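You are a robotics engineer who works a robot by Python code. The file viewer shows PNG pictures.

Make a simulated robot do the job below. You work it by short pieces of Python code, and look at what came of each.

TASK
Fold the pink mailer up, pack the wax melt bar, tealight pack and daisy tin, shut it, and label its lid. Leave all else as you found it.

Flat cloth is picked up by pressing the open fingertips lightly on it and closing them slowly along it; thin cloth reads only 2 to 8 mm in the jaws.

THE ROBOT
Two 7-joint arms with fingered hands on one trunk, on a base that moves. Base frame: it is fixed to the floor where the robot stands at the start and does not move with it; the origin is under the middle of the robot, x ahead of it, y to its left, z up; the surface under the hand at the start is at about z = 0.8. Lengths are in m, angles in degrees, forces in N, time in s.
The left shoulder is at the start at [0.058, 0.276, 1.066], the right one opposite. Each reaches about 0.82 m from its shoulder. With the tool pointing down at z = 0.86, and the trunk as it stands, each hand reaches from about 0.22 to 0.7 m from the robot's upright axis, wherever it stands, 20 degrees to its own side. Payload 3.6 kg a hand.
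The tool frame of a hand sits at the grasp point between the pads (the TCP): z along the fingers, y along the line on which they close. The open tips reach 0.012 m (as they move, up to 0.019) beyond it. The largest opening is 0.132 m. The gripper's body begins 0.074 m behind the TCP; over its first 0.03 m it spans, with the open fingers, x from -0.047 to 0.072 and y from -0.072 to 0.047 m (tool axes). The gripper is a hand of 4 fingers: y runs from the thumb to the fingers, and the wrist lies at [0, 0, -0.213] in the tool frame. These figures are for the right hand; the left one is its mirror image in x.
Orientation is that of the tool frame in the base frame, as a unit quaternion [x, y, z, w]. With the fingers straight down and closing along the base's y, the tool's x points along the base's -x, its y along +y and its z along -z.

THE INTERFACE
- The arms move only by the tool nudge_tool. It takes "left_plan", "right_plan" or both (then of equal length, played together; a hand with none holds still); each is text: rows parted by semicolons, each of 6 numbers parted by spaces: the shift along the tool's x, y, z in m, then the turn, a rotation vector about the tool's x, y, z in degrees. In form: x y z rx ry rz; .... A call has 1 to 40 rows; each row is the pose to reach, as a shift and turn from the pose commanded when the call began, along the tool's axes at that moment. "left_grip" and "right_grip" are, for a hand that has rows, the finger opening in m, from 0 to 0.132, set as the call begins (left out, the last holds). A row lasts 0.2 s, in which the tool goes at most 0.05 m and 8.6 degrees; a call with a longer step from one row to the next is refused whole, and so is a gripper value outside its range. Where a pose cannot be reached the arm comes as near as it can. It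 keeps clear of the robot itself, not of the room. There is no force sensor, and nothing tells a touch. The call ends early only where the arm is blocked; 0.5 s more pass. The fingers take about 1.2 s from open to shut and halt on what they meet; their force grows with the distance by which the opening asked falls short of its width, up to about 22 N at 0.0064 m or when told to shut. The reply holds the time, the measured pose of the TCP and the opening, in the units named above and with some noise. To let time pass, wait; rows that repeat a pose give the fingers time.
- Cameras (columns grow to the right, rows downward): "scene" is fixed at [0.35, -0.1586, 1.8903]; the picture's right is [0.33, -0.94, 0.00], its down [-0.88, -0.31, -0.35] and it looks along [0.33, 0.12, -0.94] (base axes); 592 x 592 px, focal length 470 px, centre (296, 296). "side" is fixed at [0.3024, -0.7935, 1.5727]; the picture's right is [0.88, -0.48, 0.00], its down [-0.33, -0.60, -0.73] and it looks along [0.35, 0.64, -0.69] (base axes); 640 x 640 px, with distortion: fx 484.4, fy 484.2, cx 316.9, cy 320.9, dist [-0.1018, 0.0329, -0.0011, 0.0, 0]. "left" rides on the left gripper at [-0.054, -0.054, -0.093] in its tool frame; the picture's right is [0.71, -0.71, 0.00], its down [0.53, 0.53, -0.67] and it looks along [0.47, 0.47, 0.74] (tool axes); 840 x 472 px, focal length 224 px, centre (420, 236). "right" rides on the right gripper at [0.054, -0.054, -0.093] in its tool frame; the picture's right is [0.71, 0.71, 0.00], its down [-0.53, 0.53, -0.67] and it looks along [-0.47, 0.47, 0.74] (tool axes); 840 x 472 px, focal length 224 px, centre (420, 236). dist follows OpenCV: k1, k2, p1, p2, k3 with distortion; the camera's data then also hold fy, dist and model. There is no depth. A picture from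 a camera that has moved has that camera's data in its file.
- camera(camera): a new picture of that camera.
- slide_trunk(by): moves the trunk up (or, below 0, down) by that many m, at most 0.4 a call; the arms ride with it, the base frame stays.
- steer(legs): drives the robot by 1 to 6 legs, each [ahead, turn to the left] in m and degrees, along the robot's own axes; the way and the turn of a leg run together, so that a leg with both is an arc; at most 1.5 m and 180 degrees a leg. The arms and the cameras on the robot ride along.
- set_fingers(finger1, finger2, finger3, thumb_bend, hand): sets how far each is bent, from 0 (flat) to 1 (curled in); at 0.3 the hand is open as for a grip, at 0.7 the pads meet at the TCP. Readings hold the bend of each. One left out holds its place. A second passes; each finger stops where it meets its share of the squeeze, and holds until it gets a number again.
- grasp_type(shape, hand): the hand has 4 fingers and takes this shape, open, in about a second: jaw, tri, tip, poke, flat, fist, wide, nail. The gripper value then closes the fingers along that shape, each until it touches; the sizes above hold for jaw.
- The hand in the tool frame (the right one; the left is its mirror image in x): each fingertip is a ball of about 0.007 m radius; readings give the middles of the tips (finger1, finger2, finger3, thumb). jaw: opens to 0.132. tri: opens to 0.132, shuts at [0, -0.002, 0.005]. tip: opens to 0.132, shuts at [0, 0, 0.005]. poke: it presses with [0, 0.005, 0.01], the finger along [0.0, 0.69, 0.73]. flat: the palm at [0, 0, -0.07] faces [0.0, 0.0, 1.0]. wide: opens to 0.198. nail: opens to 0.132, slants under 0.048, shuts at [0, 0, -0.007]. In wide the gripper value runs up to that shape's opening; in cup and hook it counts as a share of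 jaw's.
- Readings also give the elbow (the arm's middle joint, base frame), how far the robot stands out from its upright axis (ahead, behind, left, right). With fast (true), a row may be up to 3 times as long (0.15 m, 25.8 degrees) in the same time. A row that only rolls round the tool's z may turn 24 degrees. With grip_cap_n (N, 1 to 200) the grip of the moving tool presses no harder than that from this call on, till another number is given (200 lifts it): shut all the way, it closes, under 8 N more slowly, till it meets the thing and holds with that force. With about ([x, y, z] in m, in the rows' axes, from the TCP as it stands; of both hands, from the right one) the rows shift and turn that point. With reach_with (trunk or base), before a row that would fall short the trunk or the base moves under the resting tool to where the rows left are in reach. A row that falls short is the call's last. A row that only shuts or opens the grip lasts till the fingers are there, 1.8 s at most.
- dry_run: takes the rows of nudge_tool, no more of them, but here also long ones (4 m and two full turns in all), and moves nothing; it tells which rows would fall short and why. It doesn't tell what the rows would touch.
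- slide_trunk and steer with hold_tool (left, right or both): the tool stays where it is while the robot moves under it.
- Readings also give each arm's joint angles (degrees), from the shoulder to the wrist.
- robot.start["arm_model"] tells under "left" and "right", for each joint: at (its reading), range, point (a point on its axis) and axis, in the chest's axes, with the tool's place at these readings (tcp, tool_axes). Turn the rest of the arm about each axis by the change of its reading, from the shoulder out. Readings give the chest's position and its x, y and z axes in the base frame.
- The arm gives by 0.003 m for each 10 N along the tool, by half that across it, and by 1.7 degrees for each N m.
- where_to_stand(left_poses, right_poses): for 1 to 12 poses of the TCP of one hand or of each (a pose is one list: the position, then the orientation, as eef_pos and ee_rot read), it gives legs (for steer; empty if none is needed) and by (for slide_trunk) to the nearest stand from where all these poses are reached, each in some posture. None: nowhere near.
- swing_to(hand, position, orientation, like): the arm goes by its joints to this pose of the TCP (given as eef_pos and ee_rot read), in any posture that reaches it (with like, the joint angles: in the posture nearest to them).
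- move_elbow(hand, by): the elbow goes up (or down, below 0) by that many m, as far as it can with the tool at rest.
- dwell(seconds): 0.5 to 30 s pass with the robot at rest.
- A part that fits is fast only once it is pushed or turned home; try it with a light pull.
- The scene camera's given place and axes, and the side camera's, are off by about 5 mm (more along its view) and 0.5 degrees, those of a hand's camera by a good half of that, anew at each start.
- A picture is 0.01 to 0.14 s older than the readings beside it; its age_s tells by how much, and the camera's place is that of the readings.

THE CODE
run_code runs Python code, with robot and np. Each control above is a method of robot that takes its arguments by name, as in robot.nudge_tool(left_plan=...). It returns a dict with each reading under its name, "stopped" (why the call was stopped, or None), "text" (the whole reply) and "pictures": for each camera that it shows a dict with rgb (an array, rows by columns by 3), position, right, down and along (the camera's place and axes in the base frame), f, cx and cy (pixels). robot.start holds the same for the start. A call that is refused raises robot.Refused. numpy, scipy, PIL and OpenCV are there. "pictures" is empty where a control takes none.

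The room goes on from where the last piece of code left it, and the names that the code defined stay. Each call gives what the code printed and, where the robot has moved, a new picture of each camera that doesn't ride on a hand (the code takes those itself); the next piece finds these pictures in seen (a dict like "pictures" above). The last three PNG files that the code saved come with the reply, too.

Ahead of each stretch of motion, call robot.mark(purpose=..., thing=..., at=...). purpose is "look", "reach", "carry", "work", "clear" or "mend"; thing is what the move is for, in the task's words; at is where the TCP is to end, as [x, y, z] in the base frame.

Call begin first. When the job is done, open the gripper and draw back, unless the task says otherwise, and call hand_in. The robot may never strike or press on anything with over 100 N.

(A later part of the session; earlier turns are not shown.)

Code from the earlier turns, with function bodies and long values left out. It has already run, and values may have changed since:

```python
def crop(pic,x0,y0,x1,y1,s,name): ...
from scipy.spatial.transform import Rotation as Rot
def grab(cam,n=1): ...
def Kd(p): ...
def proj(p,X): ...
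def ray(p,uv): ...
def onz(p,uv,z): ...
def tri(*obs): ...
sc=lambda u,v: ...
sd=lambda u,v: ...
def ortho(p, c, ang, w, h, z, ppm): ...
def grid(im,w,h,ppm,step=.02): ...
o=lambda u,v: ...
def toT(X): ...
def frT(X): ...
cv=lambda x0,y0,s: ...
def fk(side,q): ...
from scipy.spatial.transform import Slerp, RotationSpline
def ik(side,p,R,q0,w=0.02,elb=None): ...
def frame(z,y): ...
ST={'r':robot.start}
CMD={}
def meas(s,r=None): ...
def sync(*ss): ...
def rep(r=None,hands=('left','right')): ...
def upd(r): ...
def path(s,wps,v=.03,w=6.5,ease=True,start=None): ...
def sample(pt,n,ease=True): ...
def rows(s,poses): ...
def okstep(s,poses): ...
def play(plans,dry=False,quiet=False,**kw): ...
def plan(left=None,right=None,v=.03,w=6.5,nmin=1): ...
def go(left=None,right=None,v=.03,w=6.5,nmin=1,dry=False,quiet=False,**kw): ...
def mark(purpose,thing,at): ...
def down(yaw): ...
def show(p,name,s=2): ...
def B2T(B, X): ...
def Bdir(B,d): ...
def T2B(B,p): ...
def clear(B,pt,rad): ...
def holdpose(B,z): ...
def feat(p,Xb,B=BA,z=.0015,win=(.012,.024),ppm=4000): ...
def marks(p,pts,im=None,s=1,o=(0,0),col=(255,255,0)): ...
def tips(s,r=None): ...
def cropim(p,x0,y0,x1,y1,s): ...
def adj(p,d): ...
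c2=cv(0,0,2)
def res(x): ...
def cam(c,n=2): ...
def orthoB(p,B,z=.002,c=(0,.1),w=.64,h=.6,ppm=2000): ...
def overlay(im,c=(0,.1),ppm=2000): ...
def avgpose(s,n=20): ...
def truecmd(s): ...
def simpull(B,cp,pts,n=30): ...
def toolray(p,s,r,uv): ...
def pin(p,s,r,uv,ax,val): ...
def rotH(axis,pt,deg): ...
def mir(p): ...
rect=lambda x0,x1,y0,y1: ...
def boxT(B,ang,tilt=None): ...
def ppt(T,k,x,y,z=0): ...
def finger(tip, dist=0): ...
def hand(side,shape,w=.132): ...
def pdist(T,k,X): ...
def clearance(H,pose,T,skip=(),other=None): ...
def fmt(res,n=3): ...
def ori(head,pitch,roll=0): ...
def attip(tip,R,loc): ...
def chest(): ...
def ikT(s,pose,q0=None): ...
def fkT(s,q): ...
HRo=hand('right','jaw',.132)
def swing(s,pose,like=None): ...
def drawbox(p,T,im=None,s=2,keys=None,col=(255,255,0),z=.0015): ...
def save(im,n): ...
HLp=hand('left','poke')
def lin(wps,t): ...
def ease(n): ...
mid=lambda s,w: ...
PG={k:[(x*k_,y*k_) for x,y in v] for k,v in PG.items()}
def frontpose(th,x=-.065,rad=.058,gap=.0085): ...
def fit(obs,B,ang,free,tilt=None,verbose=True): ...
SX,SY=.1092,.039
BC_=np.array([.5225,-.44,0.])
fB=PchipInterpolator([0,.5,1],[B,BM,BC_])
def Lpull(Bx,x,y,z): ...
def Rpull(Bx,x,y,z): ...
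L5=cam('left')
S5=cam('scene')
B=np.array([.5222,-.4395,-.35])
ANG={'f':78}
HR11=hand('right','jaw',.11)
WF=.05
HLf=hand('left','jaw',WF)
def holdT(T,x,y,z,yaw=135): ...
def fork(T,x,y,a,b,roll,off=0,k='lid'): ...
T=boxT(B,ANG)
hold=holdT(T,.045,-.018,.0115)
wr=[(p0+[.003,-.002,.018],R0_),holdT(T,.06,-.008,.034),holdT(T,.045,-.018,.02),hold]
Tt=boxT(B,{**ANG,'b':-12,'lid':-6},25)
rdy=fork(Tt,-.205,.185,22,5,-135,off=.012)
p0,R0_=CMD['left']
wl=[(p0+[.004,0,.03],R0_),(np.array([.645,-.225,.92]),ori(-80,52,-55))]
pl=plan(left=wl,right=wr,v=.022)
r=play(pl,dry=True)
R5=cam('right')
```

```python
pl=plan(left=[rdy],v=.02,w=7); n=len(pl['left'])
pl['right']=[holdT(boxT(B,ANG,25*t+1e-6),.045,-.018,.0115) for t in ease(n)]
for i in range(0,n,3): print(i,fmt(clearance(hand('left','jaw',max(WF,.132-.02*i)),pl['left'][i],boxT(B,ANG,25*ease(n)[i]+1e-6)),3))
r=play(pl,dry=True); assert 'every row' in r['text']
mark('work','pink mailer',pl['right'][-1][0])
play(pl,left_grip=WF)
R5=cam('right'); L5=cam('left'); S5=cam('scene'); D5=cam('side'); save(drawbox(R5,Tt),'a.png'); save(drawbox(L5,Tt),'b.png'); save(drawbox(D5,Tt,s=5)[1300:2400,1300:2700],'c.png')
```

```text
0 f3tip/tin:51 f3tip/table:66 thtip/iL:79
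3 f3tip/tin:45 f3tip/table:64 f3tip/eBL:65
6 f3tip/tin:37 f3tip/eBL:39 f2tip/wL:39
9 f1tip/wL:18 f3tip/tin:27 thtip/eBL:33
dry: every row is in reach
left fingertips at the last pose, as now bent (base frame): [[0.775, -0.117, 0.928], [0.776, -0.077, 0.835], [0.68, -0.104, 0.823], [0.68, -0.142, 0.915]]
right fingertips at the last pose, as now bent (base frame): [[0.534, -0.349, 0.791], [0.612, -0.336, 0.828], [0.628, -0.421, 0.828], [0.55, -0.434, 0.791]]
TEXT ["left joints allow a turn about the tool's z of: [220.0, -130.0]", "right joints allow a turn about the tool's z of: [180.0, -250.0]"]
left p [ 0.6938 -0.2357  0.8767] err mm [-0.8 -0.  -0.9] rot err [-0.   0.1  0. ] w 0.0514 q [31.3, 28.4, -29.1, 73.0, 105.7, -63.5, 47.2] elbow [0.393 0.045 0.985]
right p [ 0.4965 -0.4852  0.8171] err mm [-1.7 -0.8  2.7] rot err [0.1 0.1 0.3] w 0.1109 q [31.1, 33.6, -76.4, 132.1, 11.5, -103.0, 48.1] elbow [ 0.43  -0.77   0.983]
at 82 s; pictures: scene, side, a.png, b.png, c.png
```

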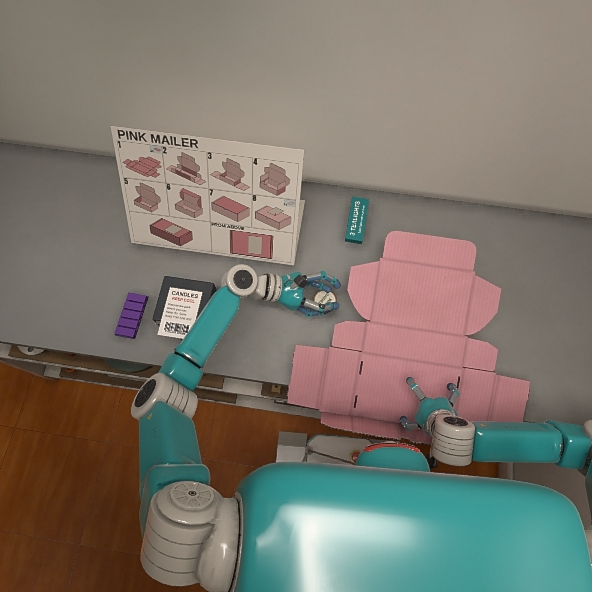

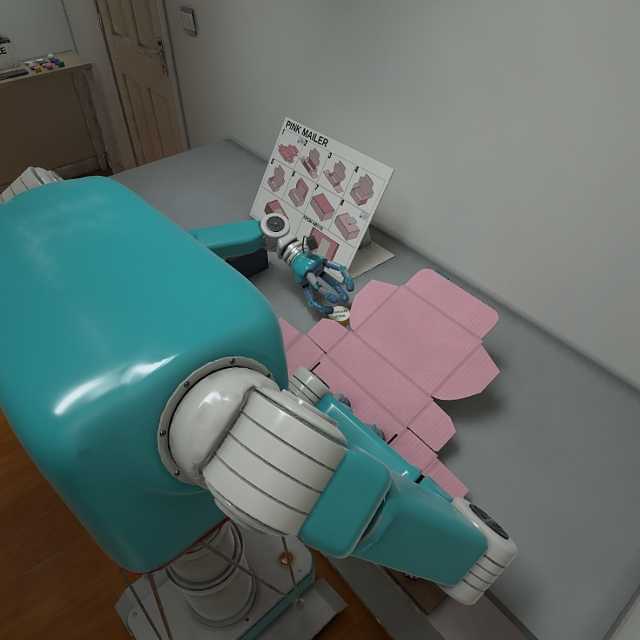

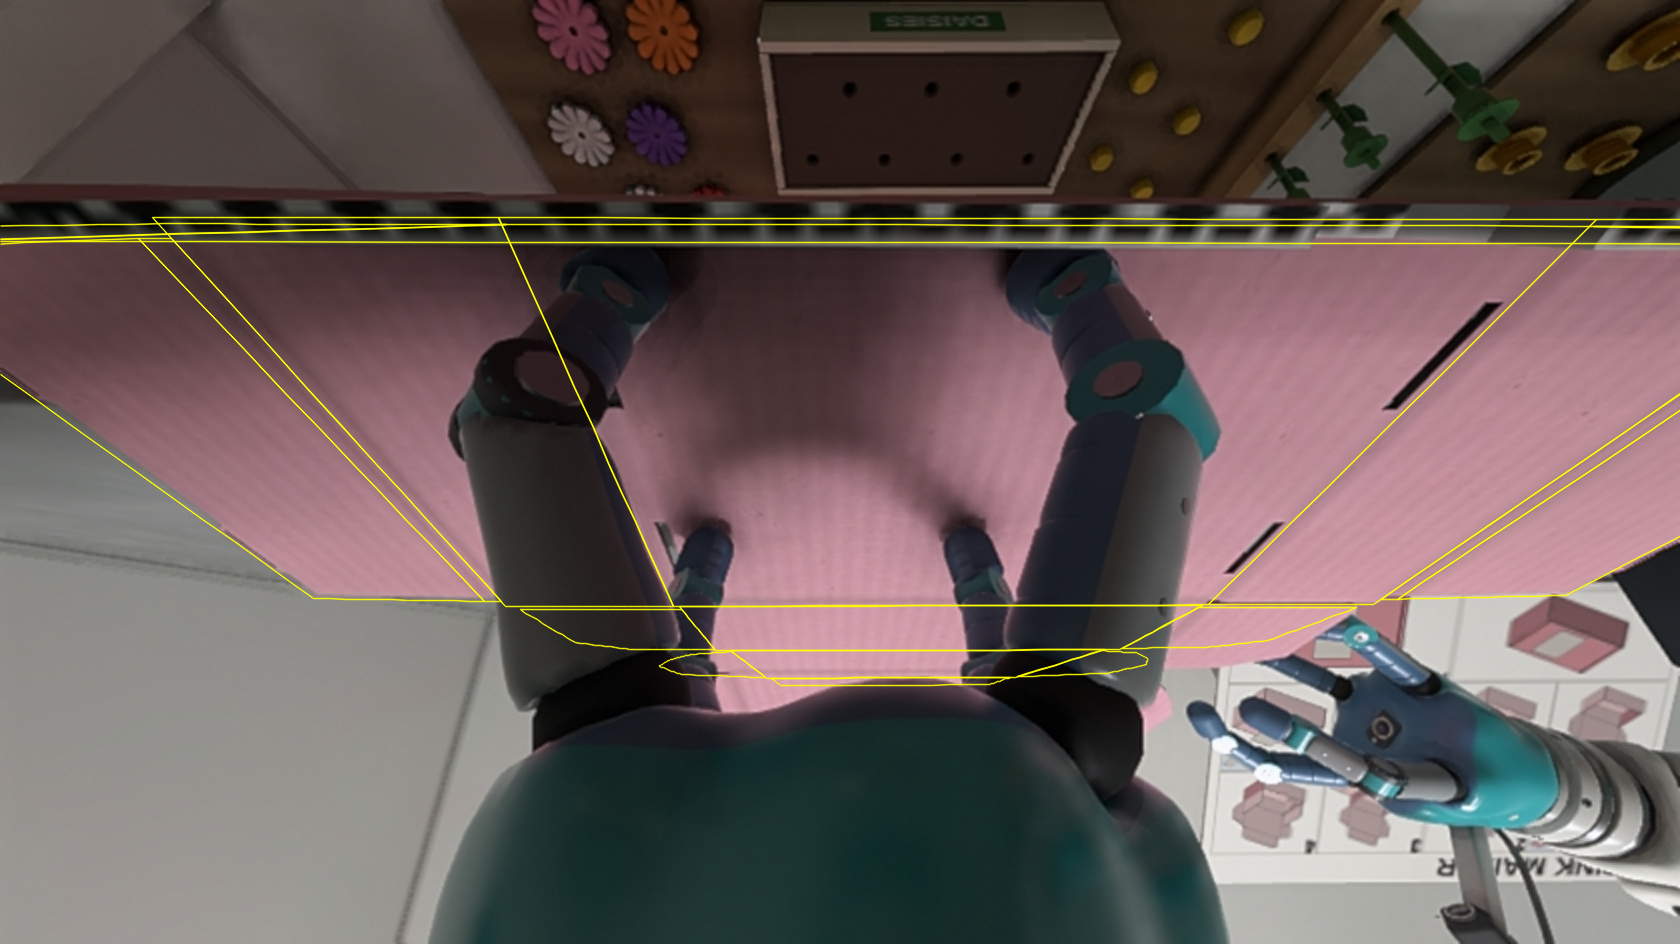

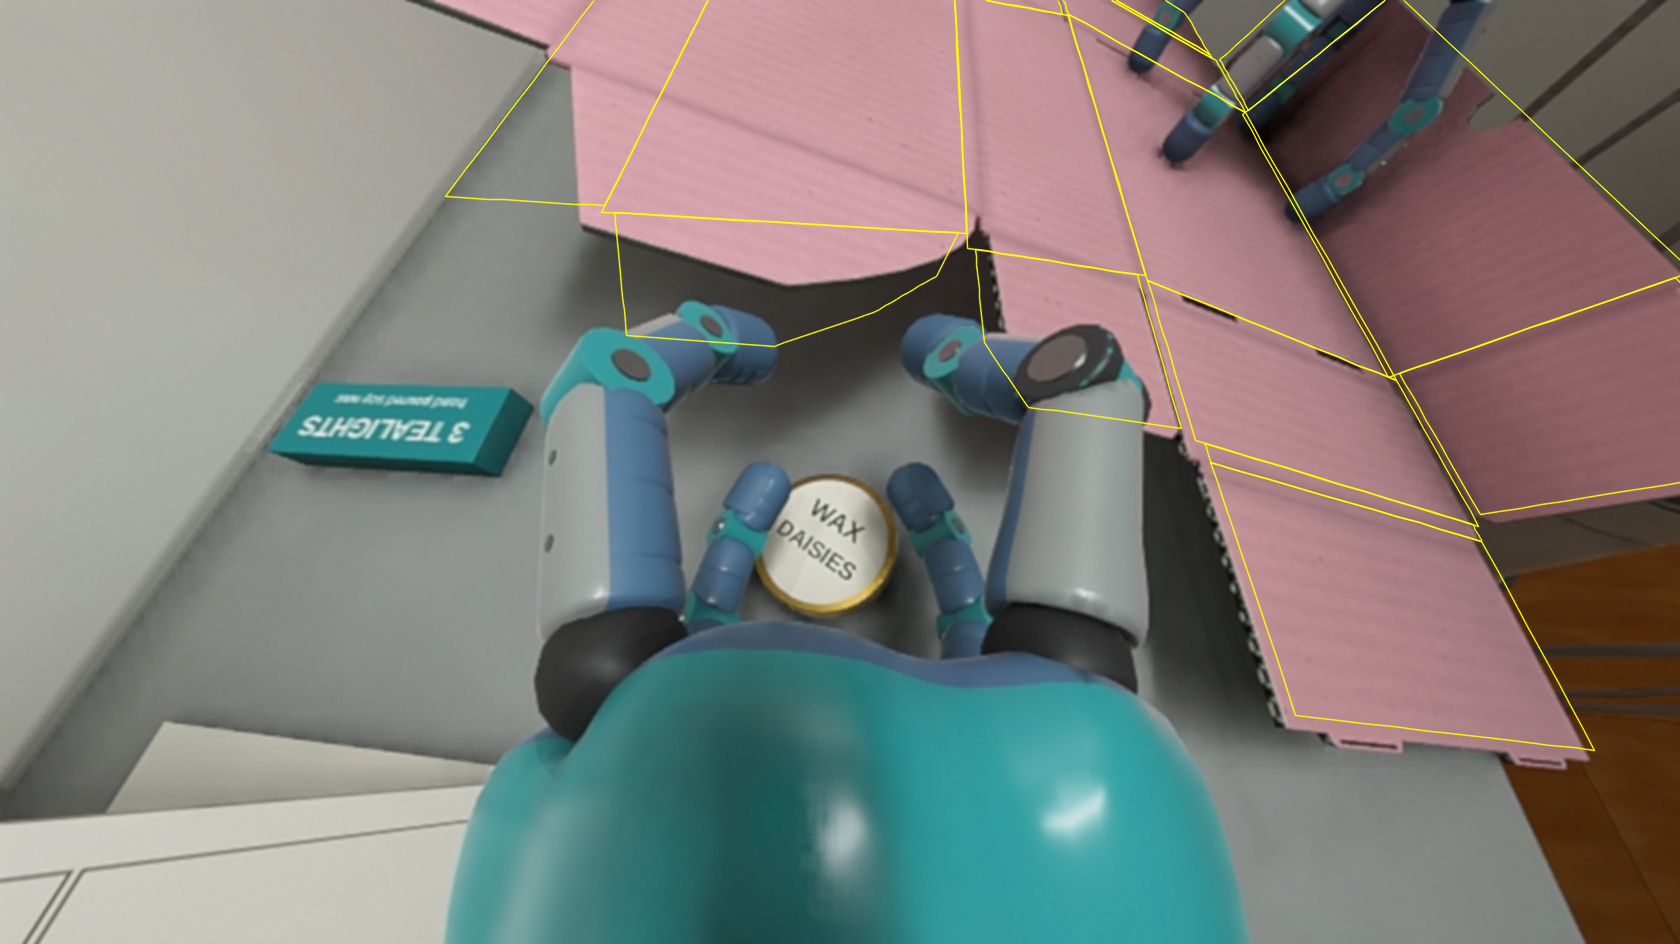

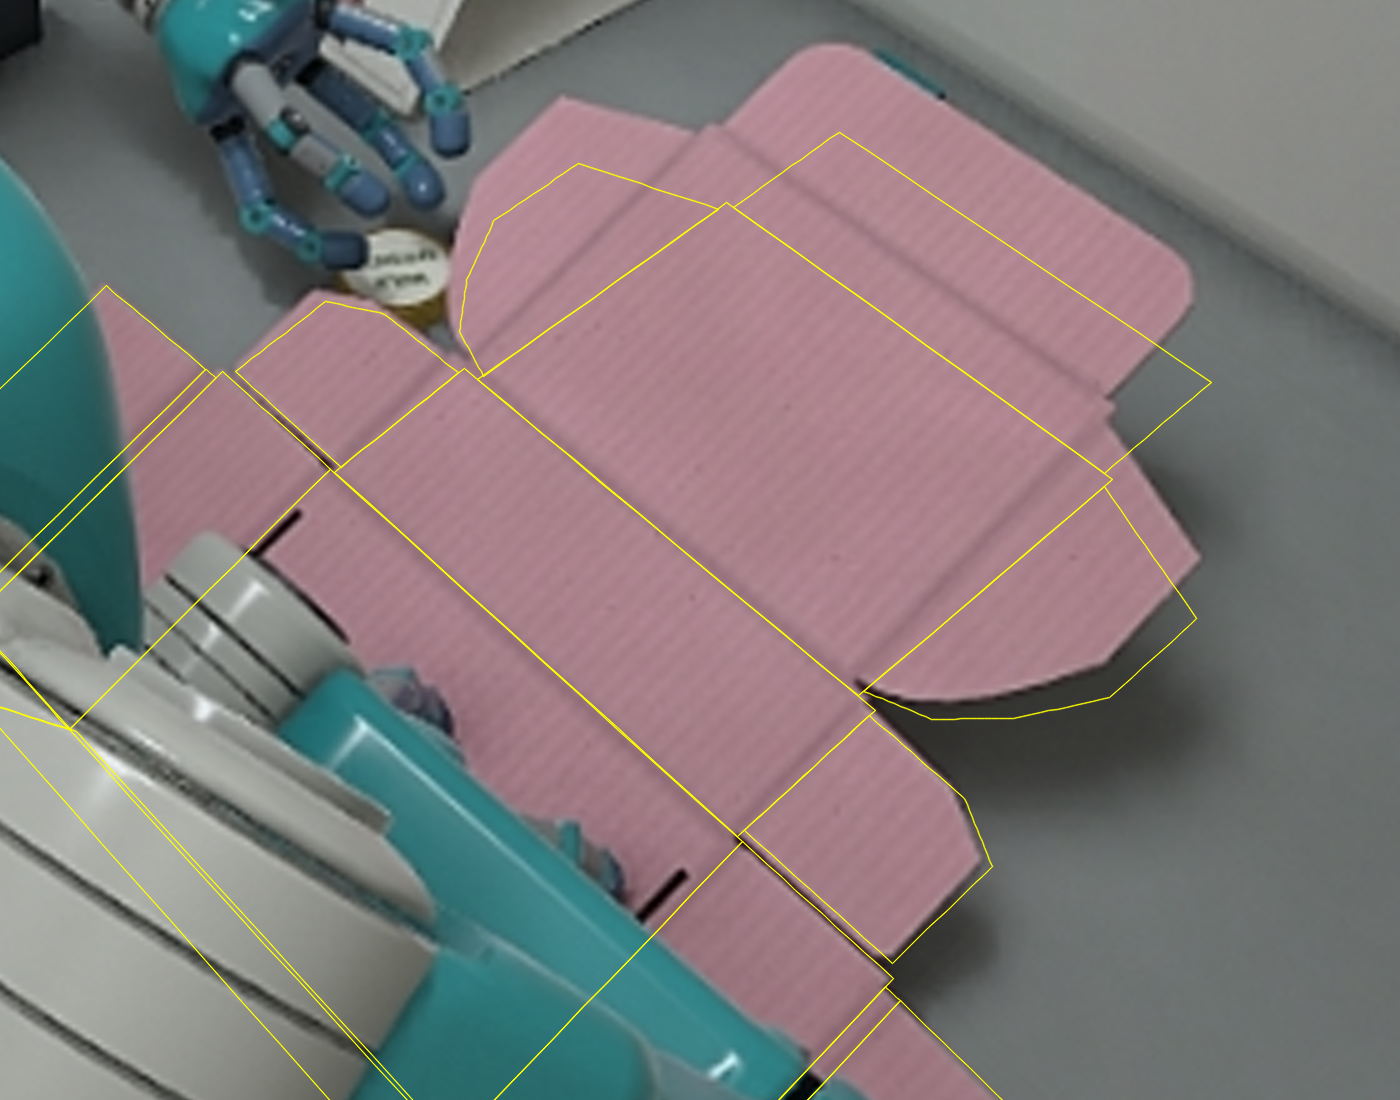

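```python
cD=cv(260,260,5)
WL1=(-.1665,.2606); WL2=(-.1665,.210); WR1=(.1665,.2606); WR2=(.1665,.210)
ob=[(L5,'wL',WL1,c2(582,226)),(L5,'wL',WL2,c2(790,285)),(L5,'lid',(-.104,.2899),c2(546,58)),(L5,'iL',(-.2626,.0674),c2(1287,728)),(L5,'iL',(-.2626,-.0674),c2(1589,760)),(L5,'base',(-SX,SY),c2(1210,308)),
    (R5,'base',(-SX,SY),c2(1254,548)),(R5,'base',(-SX,-SY),c2(1443,356)),(D5,'wL',WL1,cD(562,96)),(D5,'wR',WR1,cD(1201,556)),(D5,'lid',(.104,.2899),cD(1114,407)),(D5,'eBR',(.182,.128),cD(982,860))]
B,ANG,TL=fit(ob,B,{**ANG,'b':-2,'lid':0},['u','v','h','tilt','b','lid'],tilt=25)
Tt=boxT(B,ANG,TL); print(ST['r']['left_fingertips'])
def foldstate(t):  # 0..1 : absolute lid angle from tilt to 100
    ab=(TL+ANG['b'])+(100-TL-ANG['b'])*t; tl=TL*np.clip(1-t/.5,0,1)**1.3
    return boxT(B,{**ANG,'b':ab-tl,'lid':ANG['lid']+5*min(1,3*t)*(1-t)},tl+1e-6),tl,ab-tl
ins=[fork(Tt,x,.183,a,4,-135,off=o_) for x,a,o_ in ((-.195,14,.002),(-.16,10,0),(-.125,9,.002),(-.10,8,.005))]
for p in ins: print(fmt(clearance(HLf,p,Tt),4))
q=np.array(ST['r']['left_joint angles'])
def forkfold(t): 
    T,tl,b_=foldstate(t); return fork(T,-.10,.183,8*(1-t),4-12*t,-135,off=.012)
for t in np.linspace(0,1,8):
    T,tl,b_=foldstate(t); ps=forkfold(t); hd=holdT(T,.045,-.018,.014); q,e,E=ikT('left',ps,q)
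    print(round(tl),round(b_),fmt(clearance(HLf,ps,T,other=(HR11,hd)),5),np.round(q).astype(int),round(e),'|',fmt(clearance(HR11,hd,T,skip=[('','base'),('','table'),('','f')]),1))
```

```text
{'u': np.float64(520.7), 'v': np.float64(-436.3), 'h': np.float64(-0.5), 'tilt': np.float64(24.1), 'b': np.float64(-0.6), 'lid': np.float64(-0.1)} res [-0.1 -0.3 -2.4 -0.2  0.5 -0.6  0.4 -0.1  1.1 -0.4 -0.  -0.4 -0.7 -0.1 -0.3  1.6 -1.   1.4 -1.2  1.6 -0.7 -0.5 -0.2 -1.4]
[[-0.0311, 0.0001, 0.005], [-0.0004, 0.0312, 0.0051], [0.031, -0.0002, 0.0045], [-0.0006, -0.0326, 0.0052]]
f1tip/wL:22 f3p/tin:24 wrist/disp:24 thtip/eBL:29
f1tip/wL:13 f3p/tin:19 thtip/eBL:21 f3p/table:36
f2m/wL:9 f3m/eBL:16 thtip/lid:18 f3tip/b:20
f3m/wL:6 palm/eBL:7 f3d/lid:8 f3m/b:12
24 -1 f2m/wL:-1 f3d/lid:2 f3p/eBL:3 f3m/b:7 palm/tin:40 [ 29  14 -26  69 109 -61  23] 0 | f3tip/oR:19
16 19 f2m/wL:-0 f3d/lid:2 f3p/eBL:6 f3m/b:8 f3p/tin:40 [ 28  13 -25  69 109 -63   9] 0 | f3tip/oR:19
8 37 f2m/wL:-0 f3d/lid:2 f3p/eBL:8 f3m/b:9 f3p/tin:40 [ 26  13 -24  72 109 -64  -2] 0 | f3tip/oR:19
2 54 f2m/wL:0 f2d/lid:2 f3m/b:9 f3p/eBL:10 f3p/tin:44 [ 24  13 -24  75 107 -65 -12] 0 | f3tip/oR:19
0 67 f2m/wL:0 f2d/lid:2 f3m/b:10 f3m/eBL:11 f3p/table:55 [ 21  14 -24  80 106 -66 -19] 0 | f3tip/oR:19
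0 78 f3m/wL:1 f2d/lid:2 f3m/b:10 f3m/eBL:12 f3p/table:64 [ 19  15 -25  86 103 -65 -26] 0 | f3tip/oR:19
0 89 f3m/wL:1 f2d/lid:2 f3tip/b:10 f3m/eBL:13 thp/oL:68 [ 16  16 -25  91 101 -65 -34] 0 | f3tip/oR:19
0 100 f2m/wL:1 f2m/lid:2 f3tip/b:10 f3m/eBL:13 cam/eFL:50 [ 13  17 -26  96  98 -64 -41] 0 | wrist/tuck:-10
at 82 s; pictures: none, as the robot has not moved
```

```python
ins=[fork(Tt,x,.183,a,4,-135,off=o_) for x,a,o_ in ((-.197,16,.004),(-.18,11,0),(-.155,7,0),(-.127,4,.001),(-.106,3,.004),(-.10,2,.009))]
def forkfold(t): 
    T,tl,b_=foldstate(t); return fork(T,-.10,.183,2*(1-t),4-12*t,-135,off=.013)
ts=ease(18)
hb=T2B(np.array([.5222,-.4395,-.35]),B2T(np.array([.5222,-.4395,-.35]),(.045,-.018,0))); HB0=np.array([.5222,-.4395,-.35])
def holdfold(t):
    tl=foldstate(t)[1]*25/TL; return holdT(boxT(HB0,{},tl+1e-6),.045,-.018,.0115-.0045*min(1,2*t))
pl={'left':ins+[forkfold(t) for t in ts],'right':[CMD['right']]*len(ins)+[holdfold(t) for t in ts]}
print(okstep('left',pl['left']),okstep('right',pl['right'])); 
for p in ins: print(fmt(clearance(HLf,p,Tt),3))
r=play(pl,dry=True); assert 'every row' in r['text']
mark('work','back wall of the mailer',pl['left'][-1][0])
play(pl); print(ST['r']['left_fingertips'])
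T=foldstate(1)[0]
R5=cam('right'); L5=cam('left'); S5=cam('scene'); D5=cam('side'); save(drawbox(R5,T),'a.png'); save(drawbox(L5,T),'b.png'); save(drawbox(S5,T,s=5)[1200:2400,1250:2800],'c.png')
```

```text
False True
f1tip/wL:24 f3p/tin:27 wrist/disp:30
f1tip/wL:14 f3p/tin:20 thtip/eBL:23
f2m/wL:13 f3p/tin:17 f3m/eBL:20
f2m/wL:11 f3m/eBL:18 thtip/lid:19
palm/eBL:6 f2m/wL:8 f3d/lid:10
f2m/wL:4 palm/eBL:4 f3d/lid:5
dry: every row is in reach
left fingertips at the last pose, as now bent (base frame): [[0.592, -0.241, 0.923], [0.635, -0.233, 0.931], [0.641, -0.226, 0.888], [0.598, -0.233, 0.88]]
right fingertips at the last pose, as now bent (base frame): [[0.533, -0.349, 0.801], [0.619, -0.334, 0.802], [0.635, -0.42, 0.801], [0.549, -0.435, 0.8]]
Traceback (most recent call last):
  File "code53", line 14, in <module>
    play(pl); print(ST['r']['left_fingertips'])
    ~~~~^^^^
  File "code11", line 44, in play
    r=upd(robot.nudge_tool(**args,**kw))
          ~~~~~~~~~~~~~~~~^^^^^^^^^^^^^
Refused: row 1 steps farther than a row can; nothing moved
at 82 s; pictures: scene, side
```

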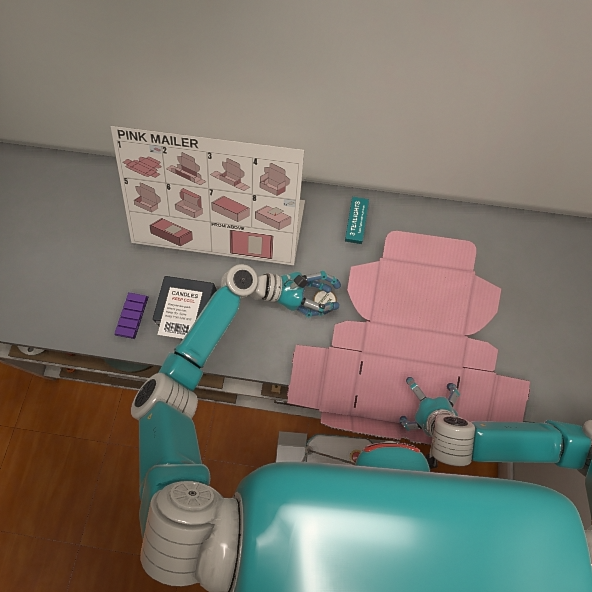

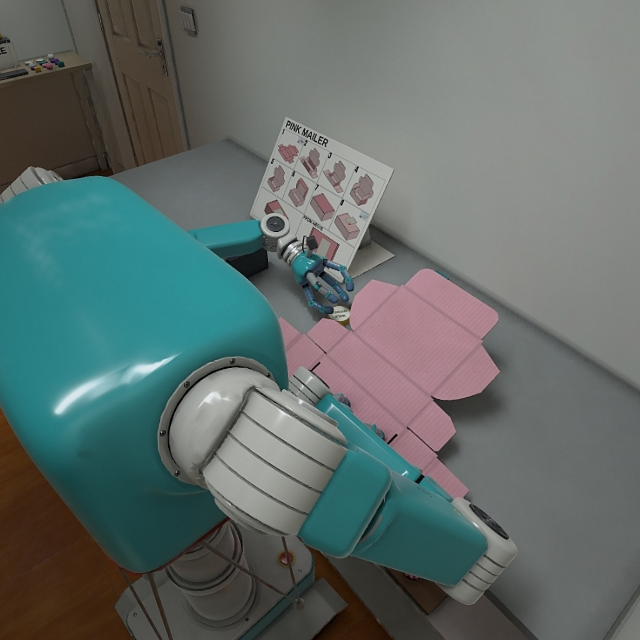

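```python
def subdiv(pl):
    out={s:[] for s in pl}; prev={s:CMD[s] for s in pl}
    for i in range(len(next(iter(pl.values())))):
        k=1
        for s in pl:
            a,b=prev[s],pl[s][i]; k=max(k,int(np.ceil(np.linalg.norm(b[0]-a[0])/.047)),int(np.ceil(np.degrees(Rot.from_matrix(b[1]@a[1].T).magnitude())/8.3)))
        for s in pl:
            a,b=prev[s],pl[s][i]; sl=Slerp([0,1],Rot.from_matrix(np.array([a[1],b[1]])))
            out[s]+=[(a[0]+(b[0]-a[0])*j/k,sl(j/k).as_matrix()) for j in range(1,k+1)]; prev[s]=b
    return out
pl=subdiv(pl); print(len(pl['left']))
mark('work','back wall of the mailer',pl['left'][-1][0])
play(pl); print(ST['r']['left_fingertips'])
T=foldstate(1)[0]
def look(T,third='scene',keys=None):
    global R5,L5,S5,D5
    R5=cam('right'); L5=cam('left'); S5=cam('scene'); D5=cam('side'); save(drawbox(R5,T,keys=keys),'a.png'); save(drawbox(L5,T,keys=keys),'b.png')
    save(drawbox(S5,T,s=5,keys=keys)[1200:2400,1250:2800] if third=='scene' else drawbox(D5,T,s=5,keys=keys)[1200:2400,1200:2750],'c.png')
cS=cv(250,240,5); cD=cv(240,240,5)
look(T)
```

```text
26
TEXT ["left joints allow a turn about the tool's z of: [130.0, -250.0]", "right joints allow a turn about the tool's z of: [150.0, -290.0]"]
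left p [ 0.5641 -0.3371  0.9071] err mm [ 0.3 -0.5  0.4] rot err [-0.  -0.2 -0.1] w 0.0514 q [12.0, 16.7, -25.6, 97.0, 97.1, -64.7, -41.1] elbow [ 0.298 -0.006  0.92 ]
right p [ 0.5041 -0.4841  0.8154] err mm [0.2 0.3 8.4] rot err [ 0.3 -0.3  0.3] w 0.1098 q [33.8, 33.1, -61.3, 121.3, 45.2, -101.0, 38.5] elbow [ 0.45  -0.767  0.992]
[[-0.0311, 0.0001, 0.005], [0.0004, 0.0321, 0.0044], [0.0322, 0.0005, 0.0057], [-0.0006, -0.0326, 0.0052]]
at 87 s; pictures: scene, side, a.png, b.png, c.png
```

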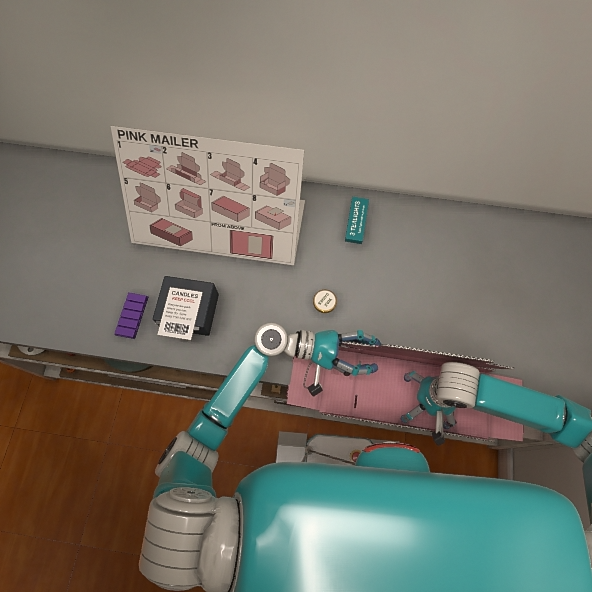

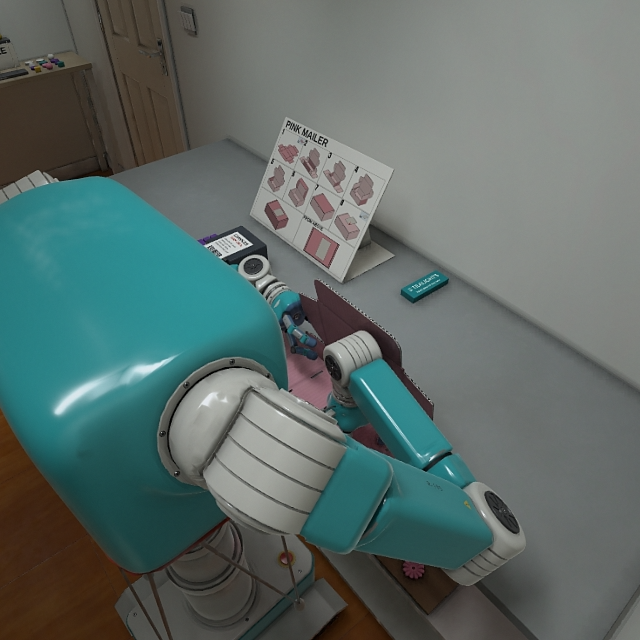

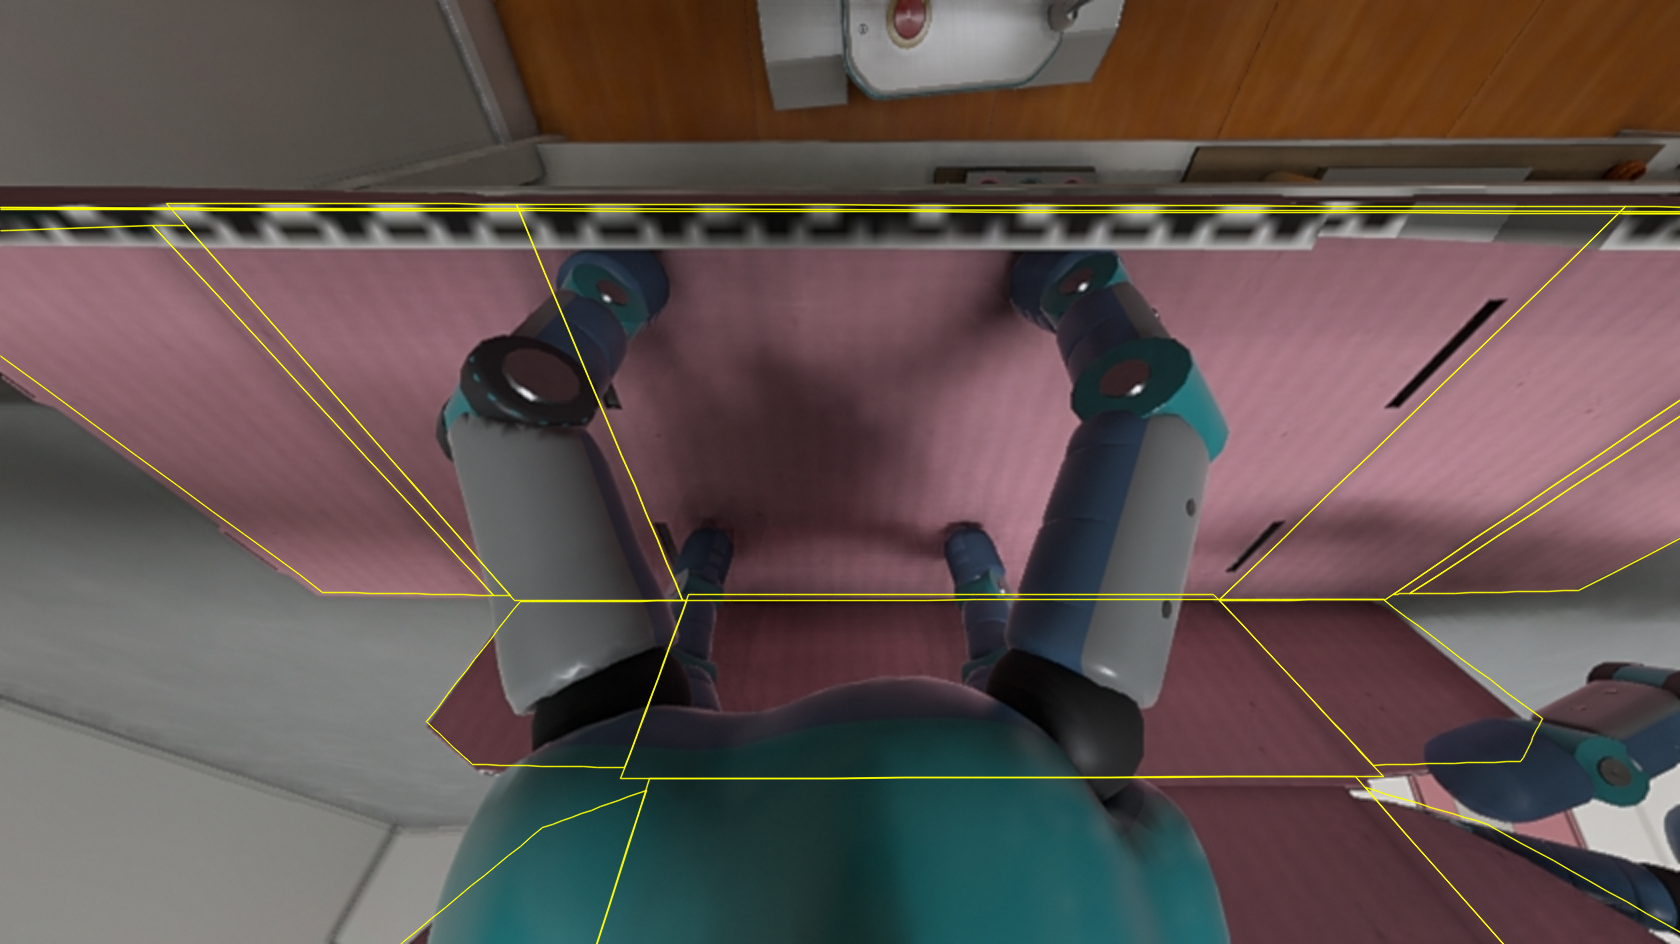

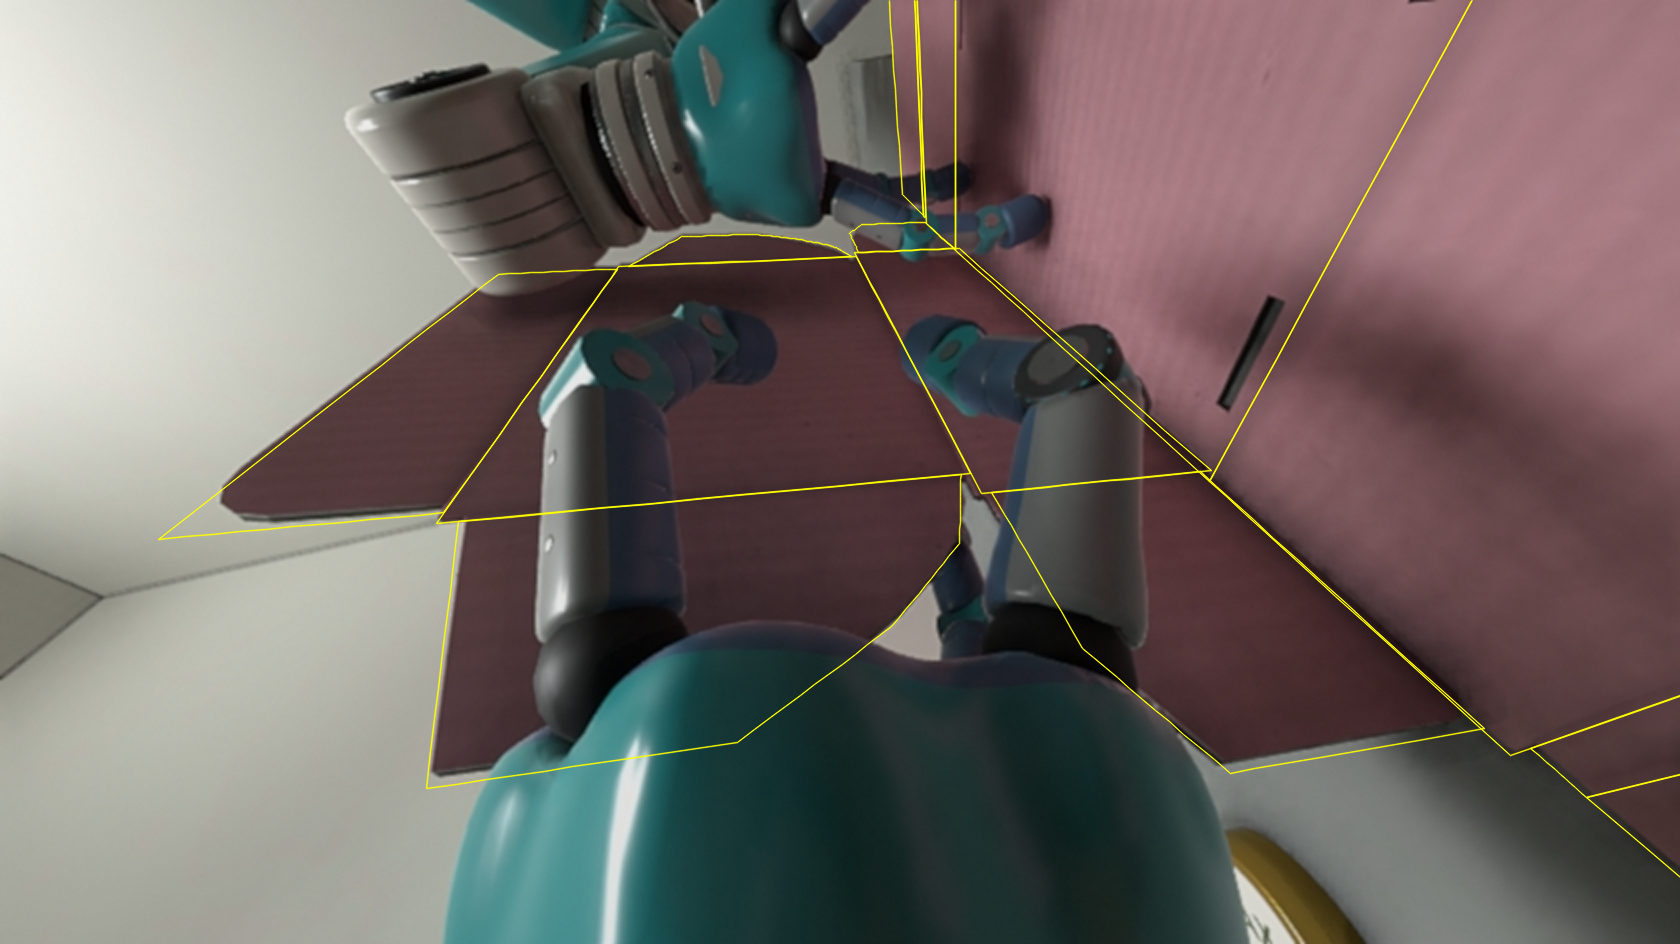

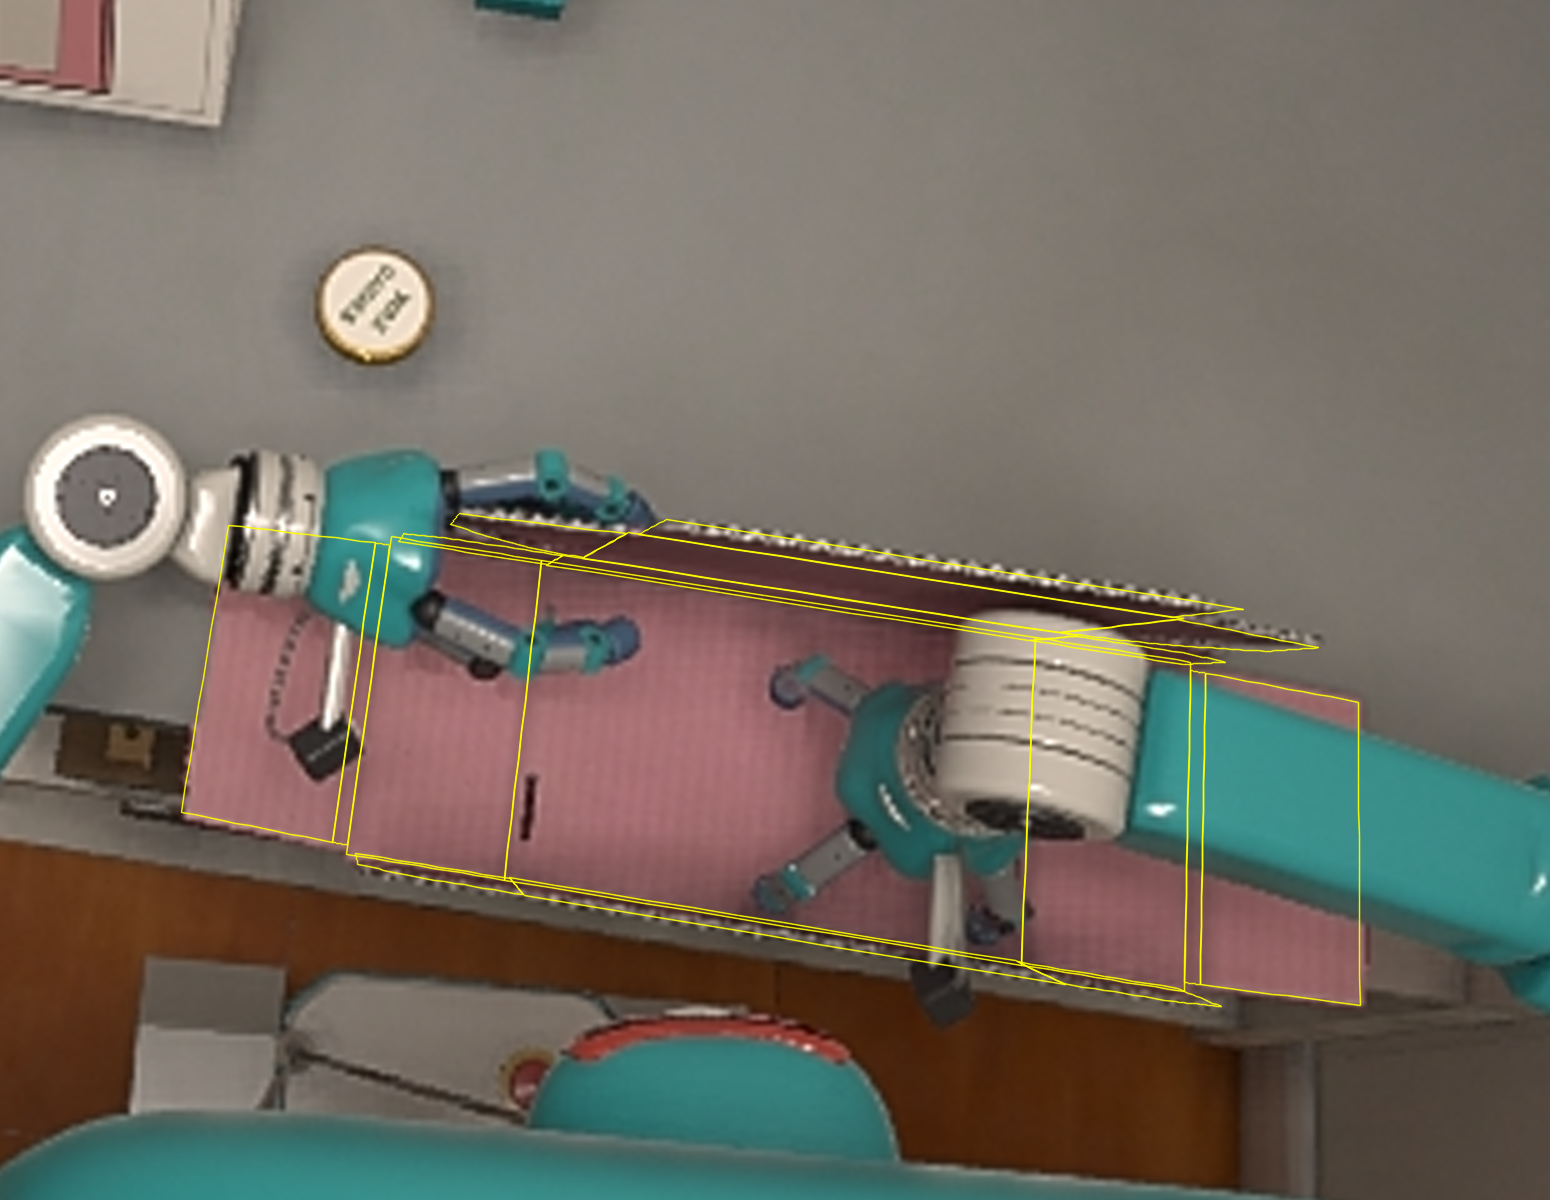

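```python
import inspect
print(B,ANG)
print(PG)
rep()
T=boxT(B,dict(ANG,b=100))
look(T)
```

```text
[ 0.5207 -0.4363 -0.4629] {'f': 78, 'b': np.float64(-0.637613283463368), 'lid': np.float64(-0.14903399589132418)}
{'base': [(-0.114956, -0.0739286), (0.114956, -0.0739286), (0.114956, 0.0739286), (-0.114956, 0.0739286)], 'f': [(-0.11247850000000001, -0.14468599999999998), (0.11247850000000001, -0.14468599999999998), (0.11247850000000001, -0.0739286), (-0.11247850000000001, -0.0739286)], 'b': [(-0.11247850000000001, 0.0739286), (0.11247850000000001, 0.0739286), (0.11247850000000001, 0.14468599999999998), (-0.11247850000000001, 0.14468599999999998)], 'lid': [(-0.104055, 0.14468599999999998), (0.104055, 0.14468599999999998), (0.104055, 0.2898675), (-0.104055, 0.2898675)], 'tuck': [(-0.100091, 0.2898675), (0.100091, 0.2898675), (0.100091, 0.35675999999999997), (-0.100091, 0.35675999999999997)], 'eFR': [(0.11247850000000001, -0.14171299999999998), (0.15856, -0.14072199999999999), (0.182344, -0.127839), (0.182344, -0.077298), (0.11247850000000001, -0.077298)], 'eFL': [(-0.11247850000000001, -0.077298), (-0.182344, -0.077298), (-0.182344, -0.127839), (-0.15856, -0.14072199999999999), (-0.11247850000000001, -0.14171299999999998)], 'eBR': [(0.11247850000000001, 0.077298), (0.182344, 0.077298), (0.182344, 0.127839), (0.15856, 0.14072199999999999), (0.11247850000000001, 0.14171299999999998)], 'eBL': [(-0.11247850000000001, 0.14171299999999998), (-0.15856, 0.14072199999999999), (-0.182344, 0.127839), (-0.182344, 0.077298), (-0.11247850000000001, 0.077298)], 'wR': [(0.104055, 0.14765899999999998), (0.12883, 0.156578), (0.14865, 0.17837999999999998), (0.166488, 0.210092), (0.166488, 0.260633), (0.104055, 0.284417)], 'wL': [(-0.104055, 0.284417), (-0.166488, 0.260633), (-0.166488, 0.210092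), (-0.14865, 0.17837999999999998), (-0.12883, 0.156578), (-0.104055, 0.14765899999999998)], 'oR': [(0.114956, -0.0739286), (0.186308, -0.0739286), (0.186308, 0.0739286), (0.114956, 0.0739286)], 'oL': [(-0.186308, -0.0739286), (-0.114956, -0.0739286), (-0.114956, 0.0739286), (-0.186308, 0.0739286)], 'sR': [(0.186308, -0.0698655), (0.193245, -0.0698655), (0.193245, 0.0698655), (0.186308, 0.0698655)], 'sL': [(-0.193245, -0.0698655), (-0.186308, -0.0698655), (-0.186308, 0.0698655), (-0.193245, 0.0698655)], 'iR': [(0.193245, -0.0698655), (0.262615, -0.067388), (0.262615, 0.067388), (0.193245, 0.0698655)], 'iL': [(-0.193245, 0.0698655), (-0.262615, 0.067388), (-0.262615, -0.067388), (-0.193245, -0.0698655)]}
left p [ 0.5641 -0.3371  0.9071] err mm [ 0.3 -0.5  0.4] rot err [-0.  -0.2 -0.1] w 0.0514 q [12.0, 16.7, -25.6, 97.0, 97.1, -64.7, -41.1] elbow [ 0.298 -0.006  0.92 ]
right p [ 0.5041 -0.4841  0.8154] err mm [0.2 0.3 8.4] rot err [ 0.3 -0.3  0.3] w 0.1098 q [33.8, 33.1, -61.3, 121.3, 45.2, -101.0, 38.5] elbow [ 0.45  -0.767  0.992]
at 87 s; pictures: a.png, b.png, c.png
```

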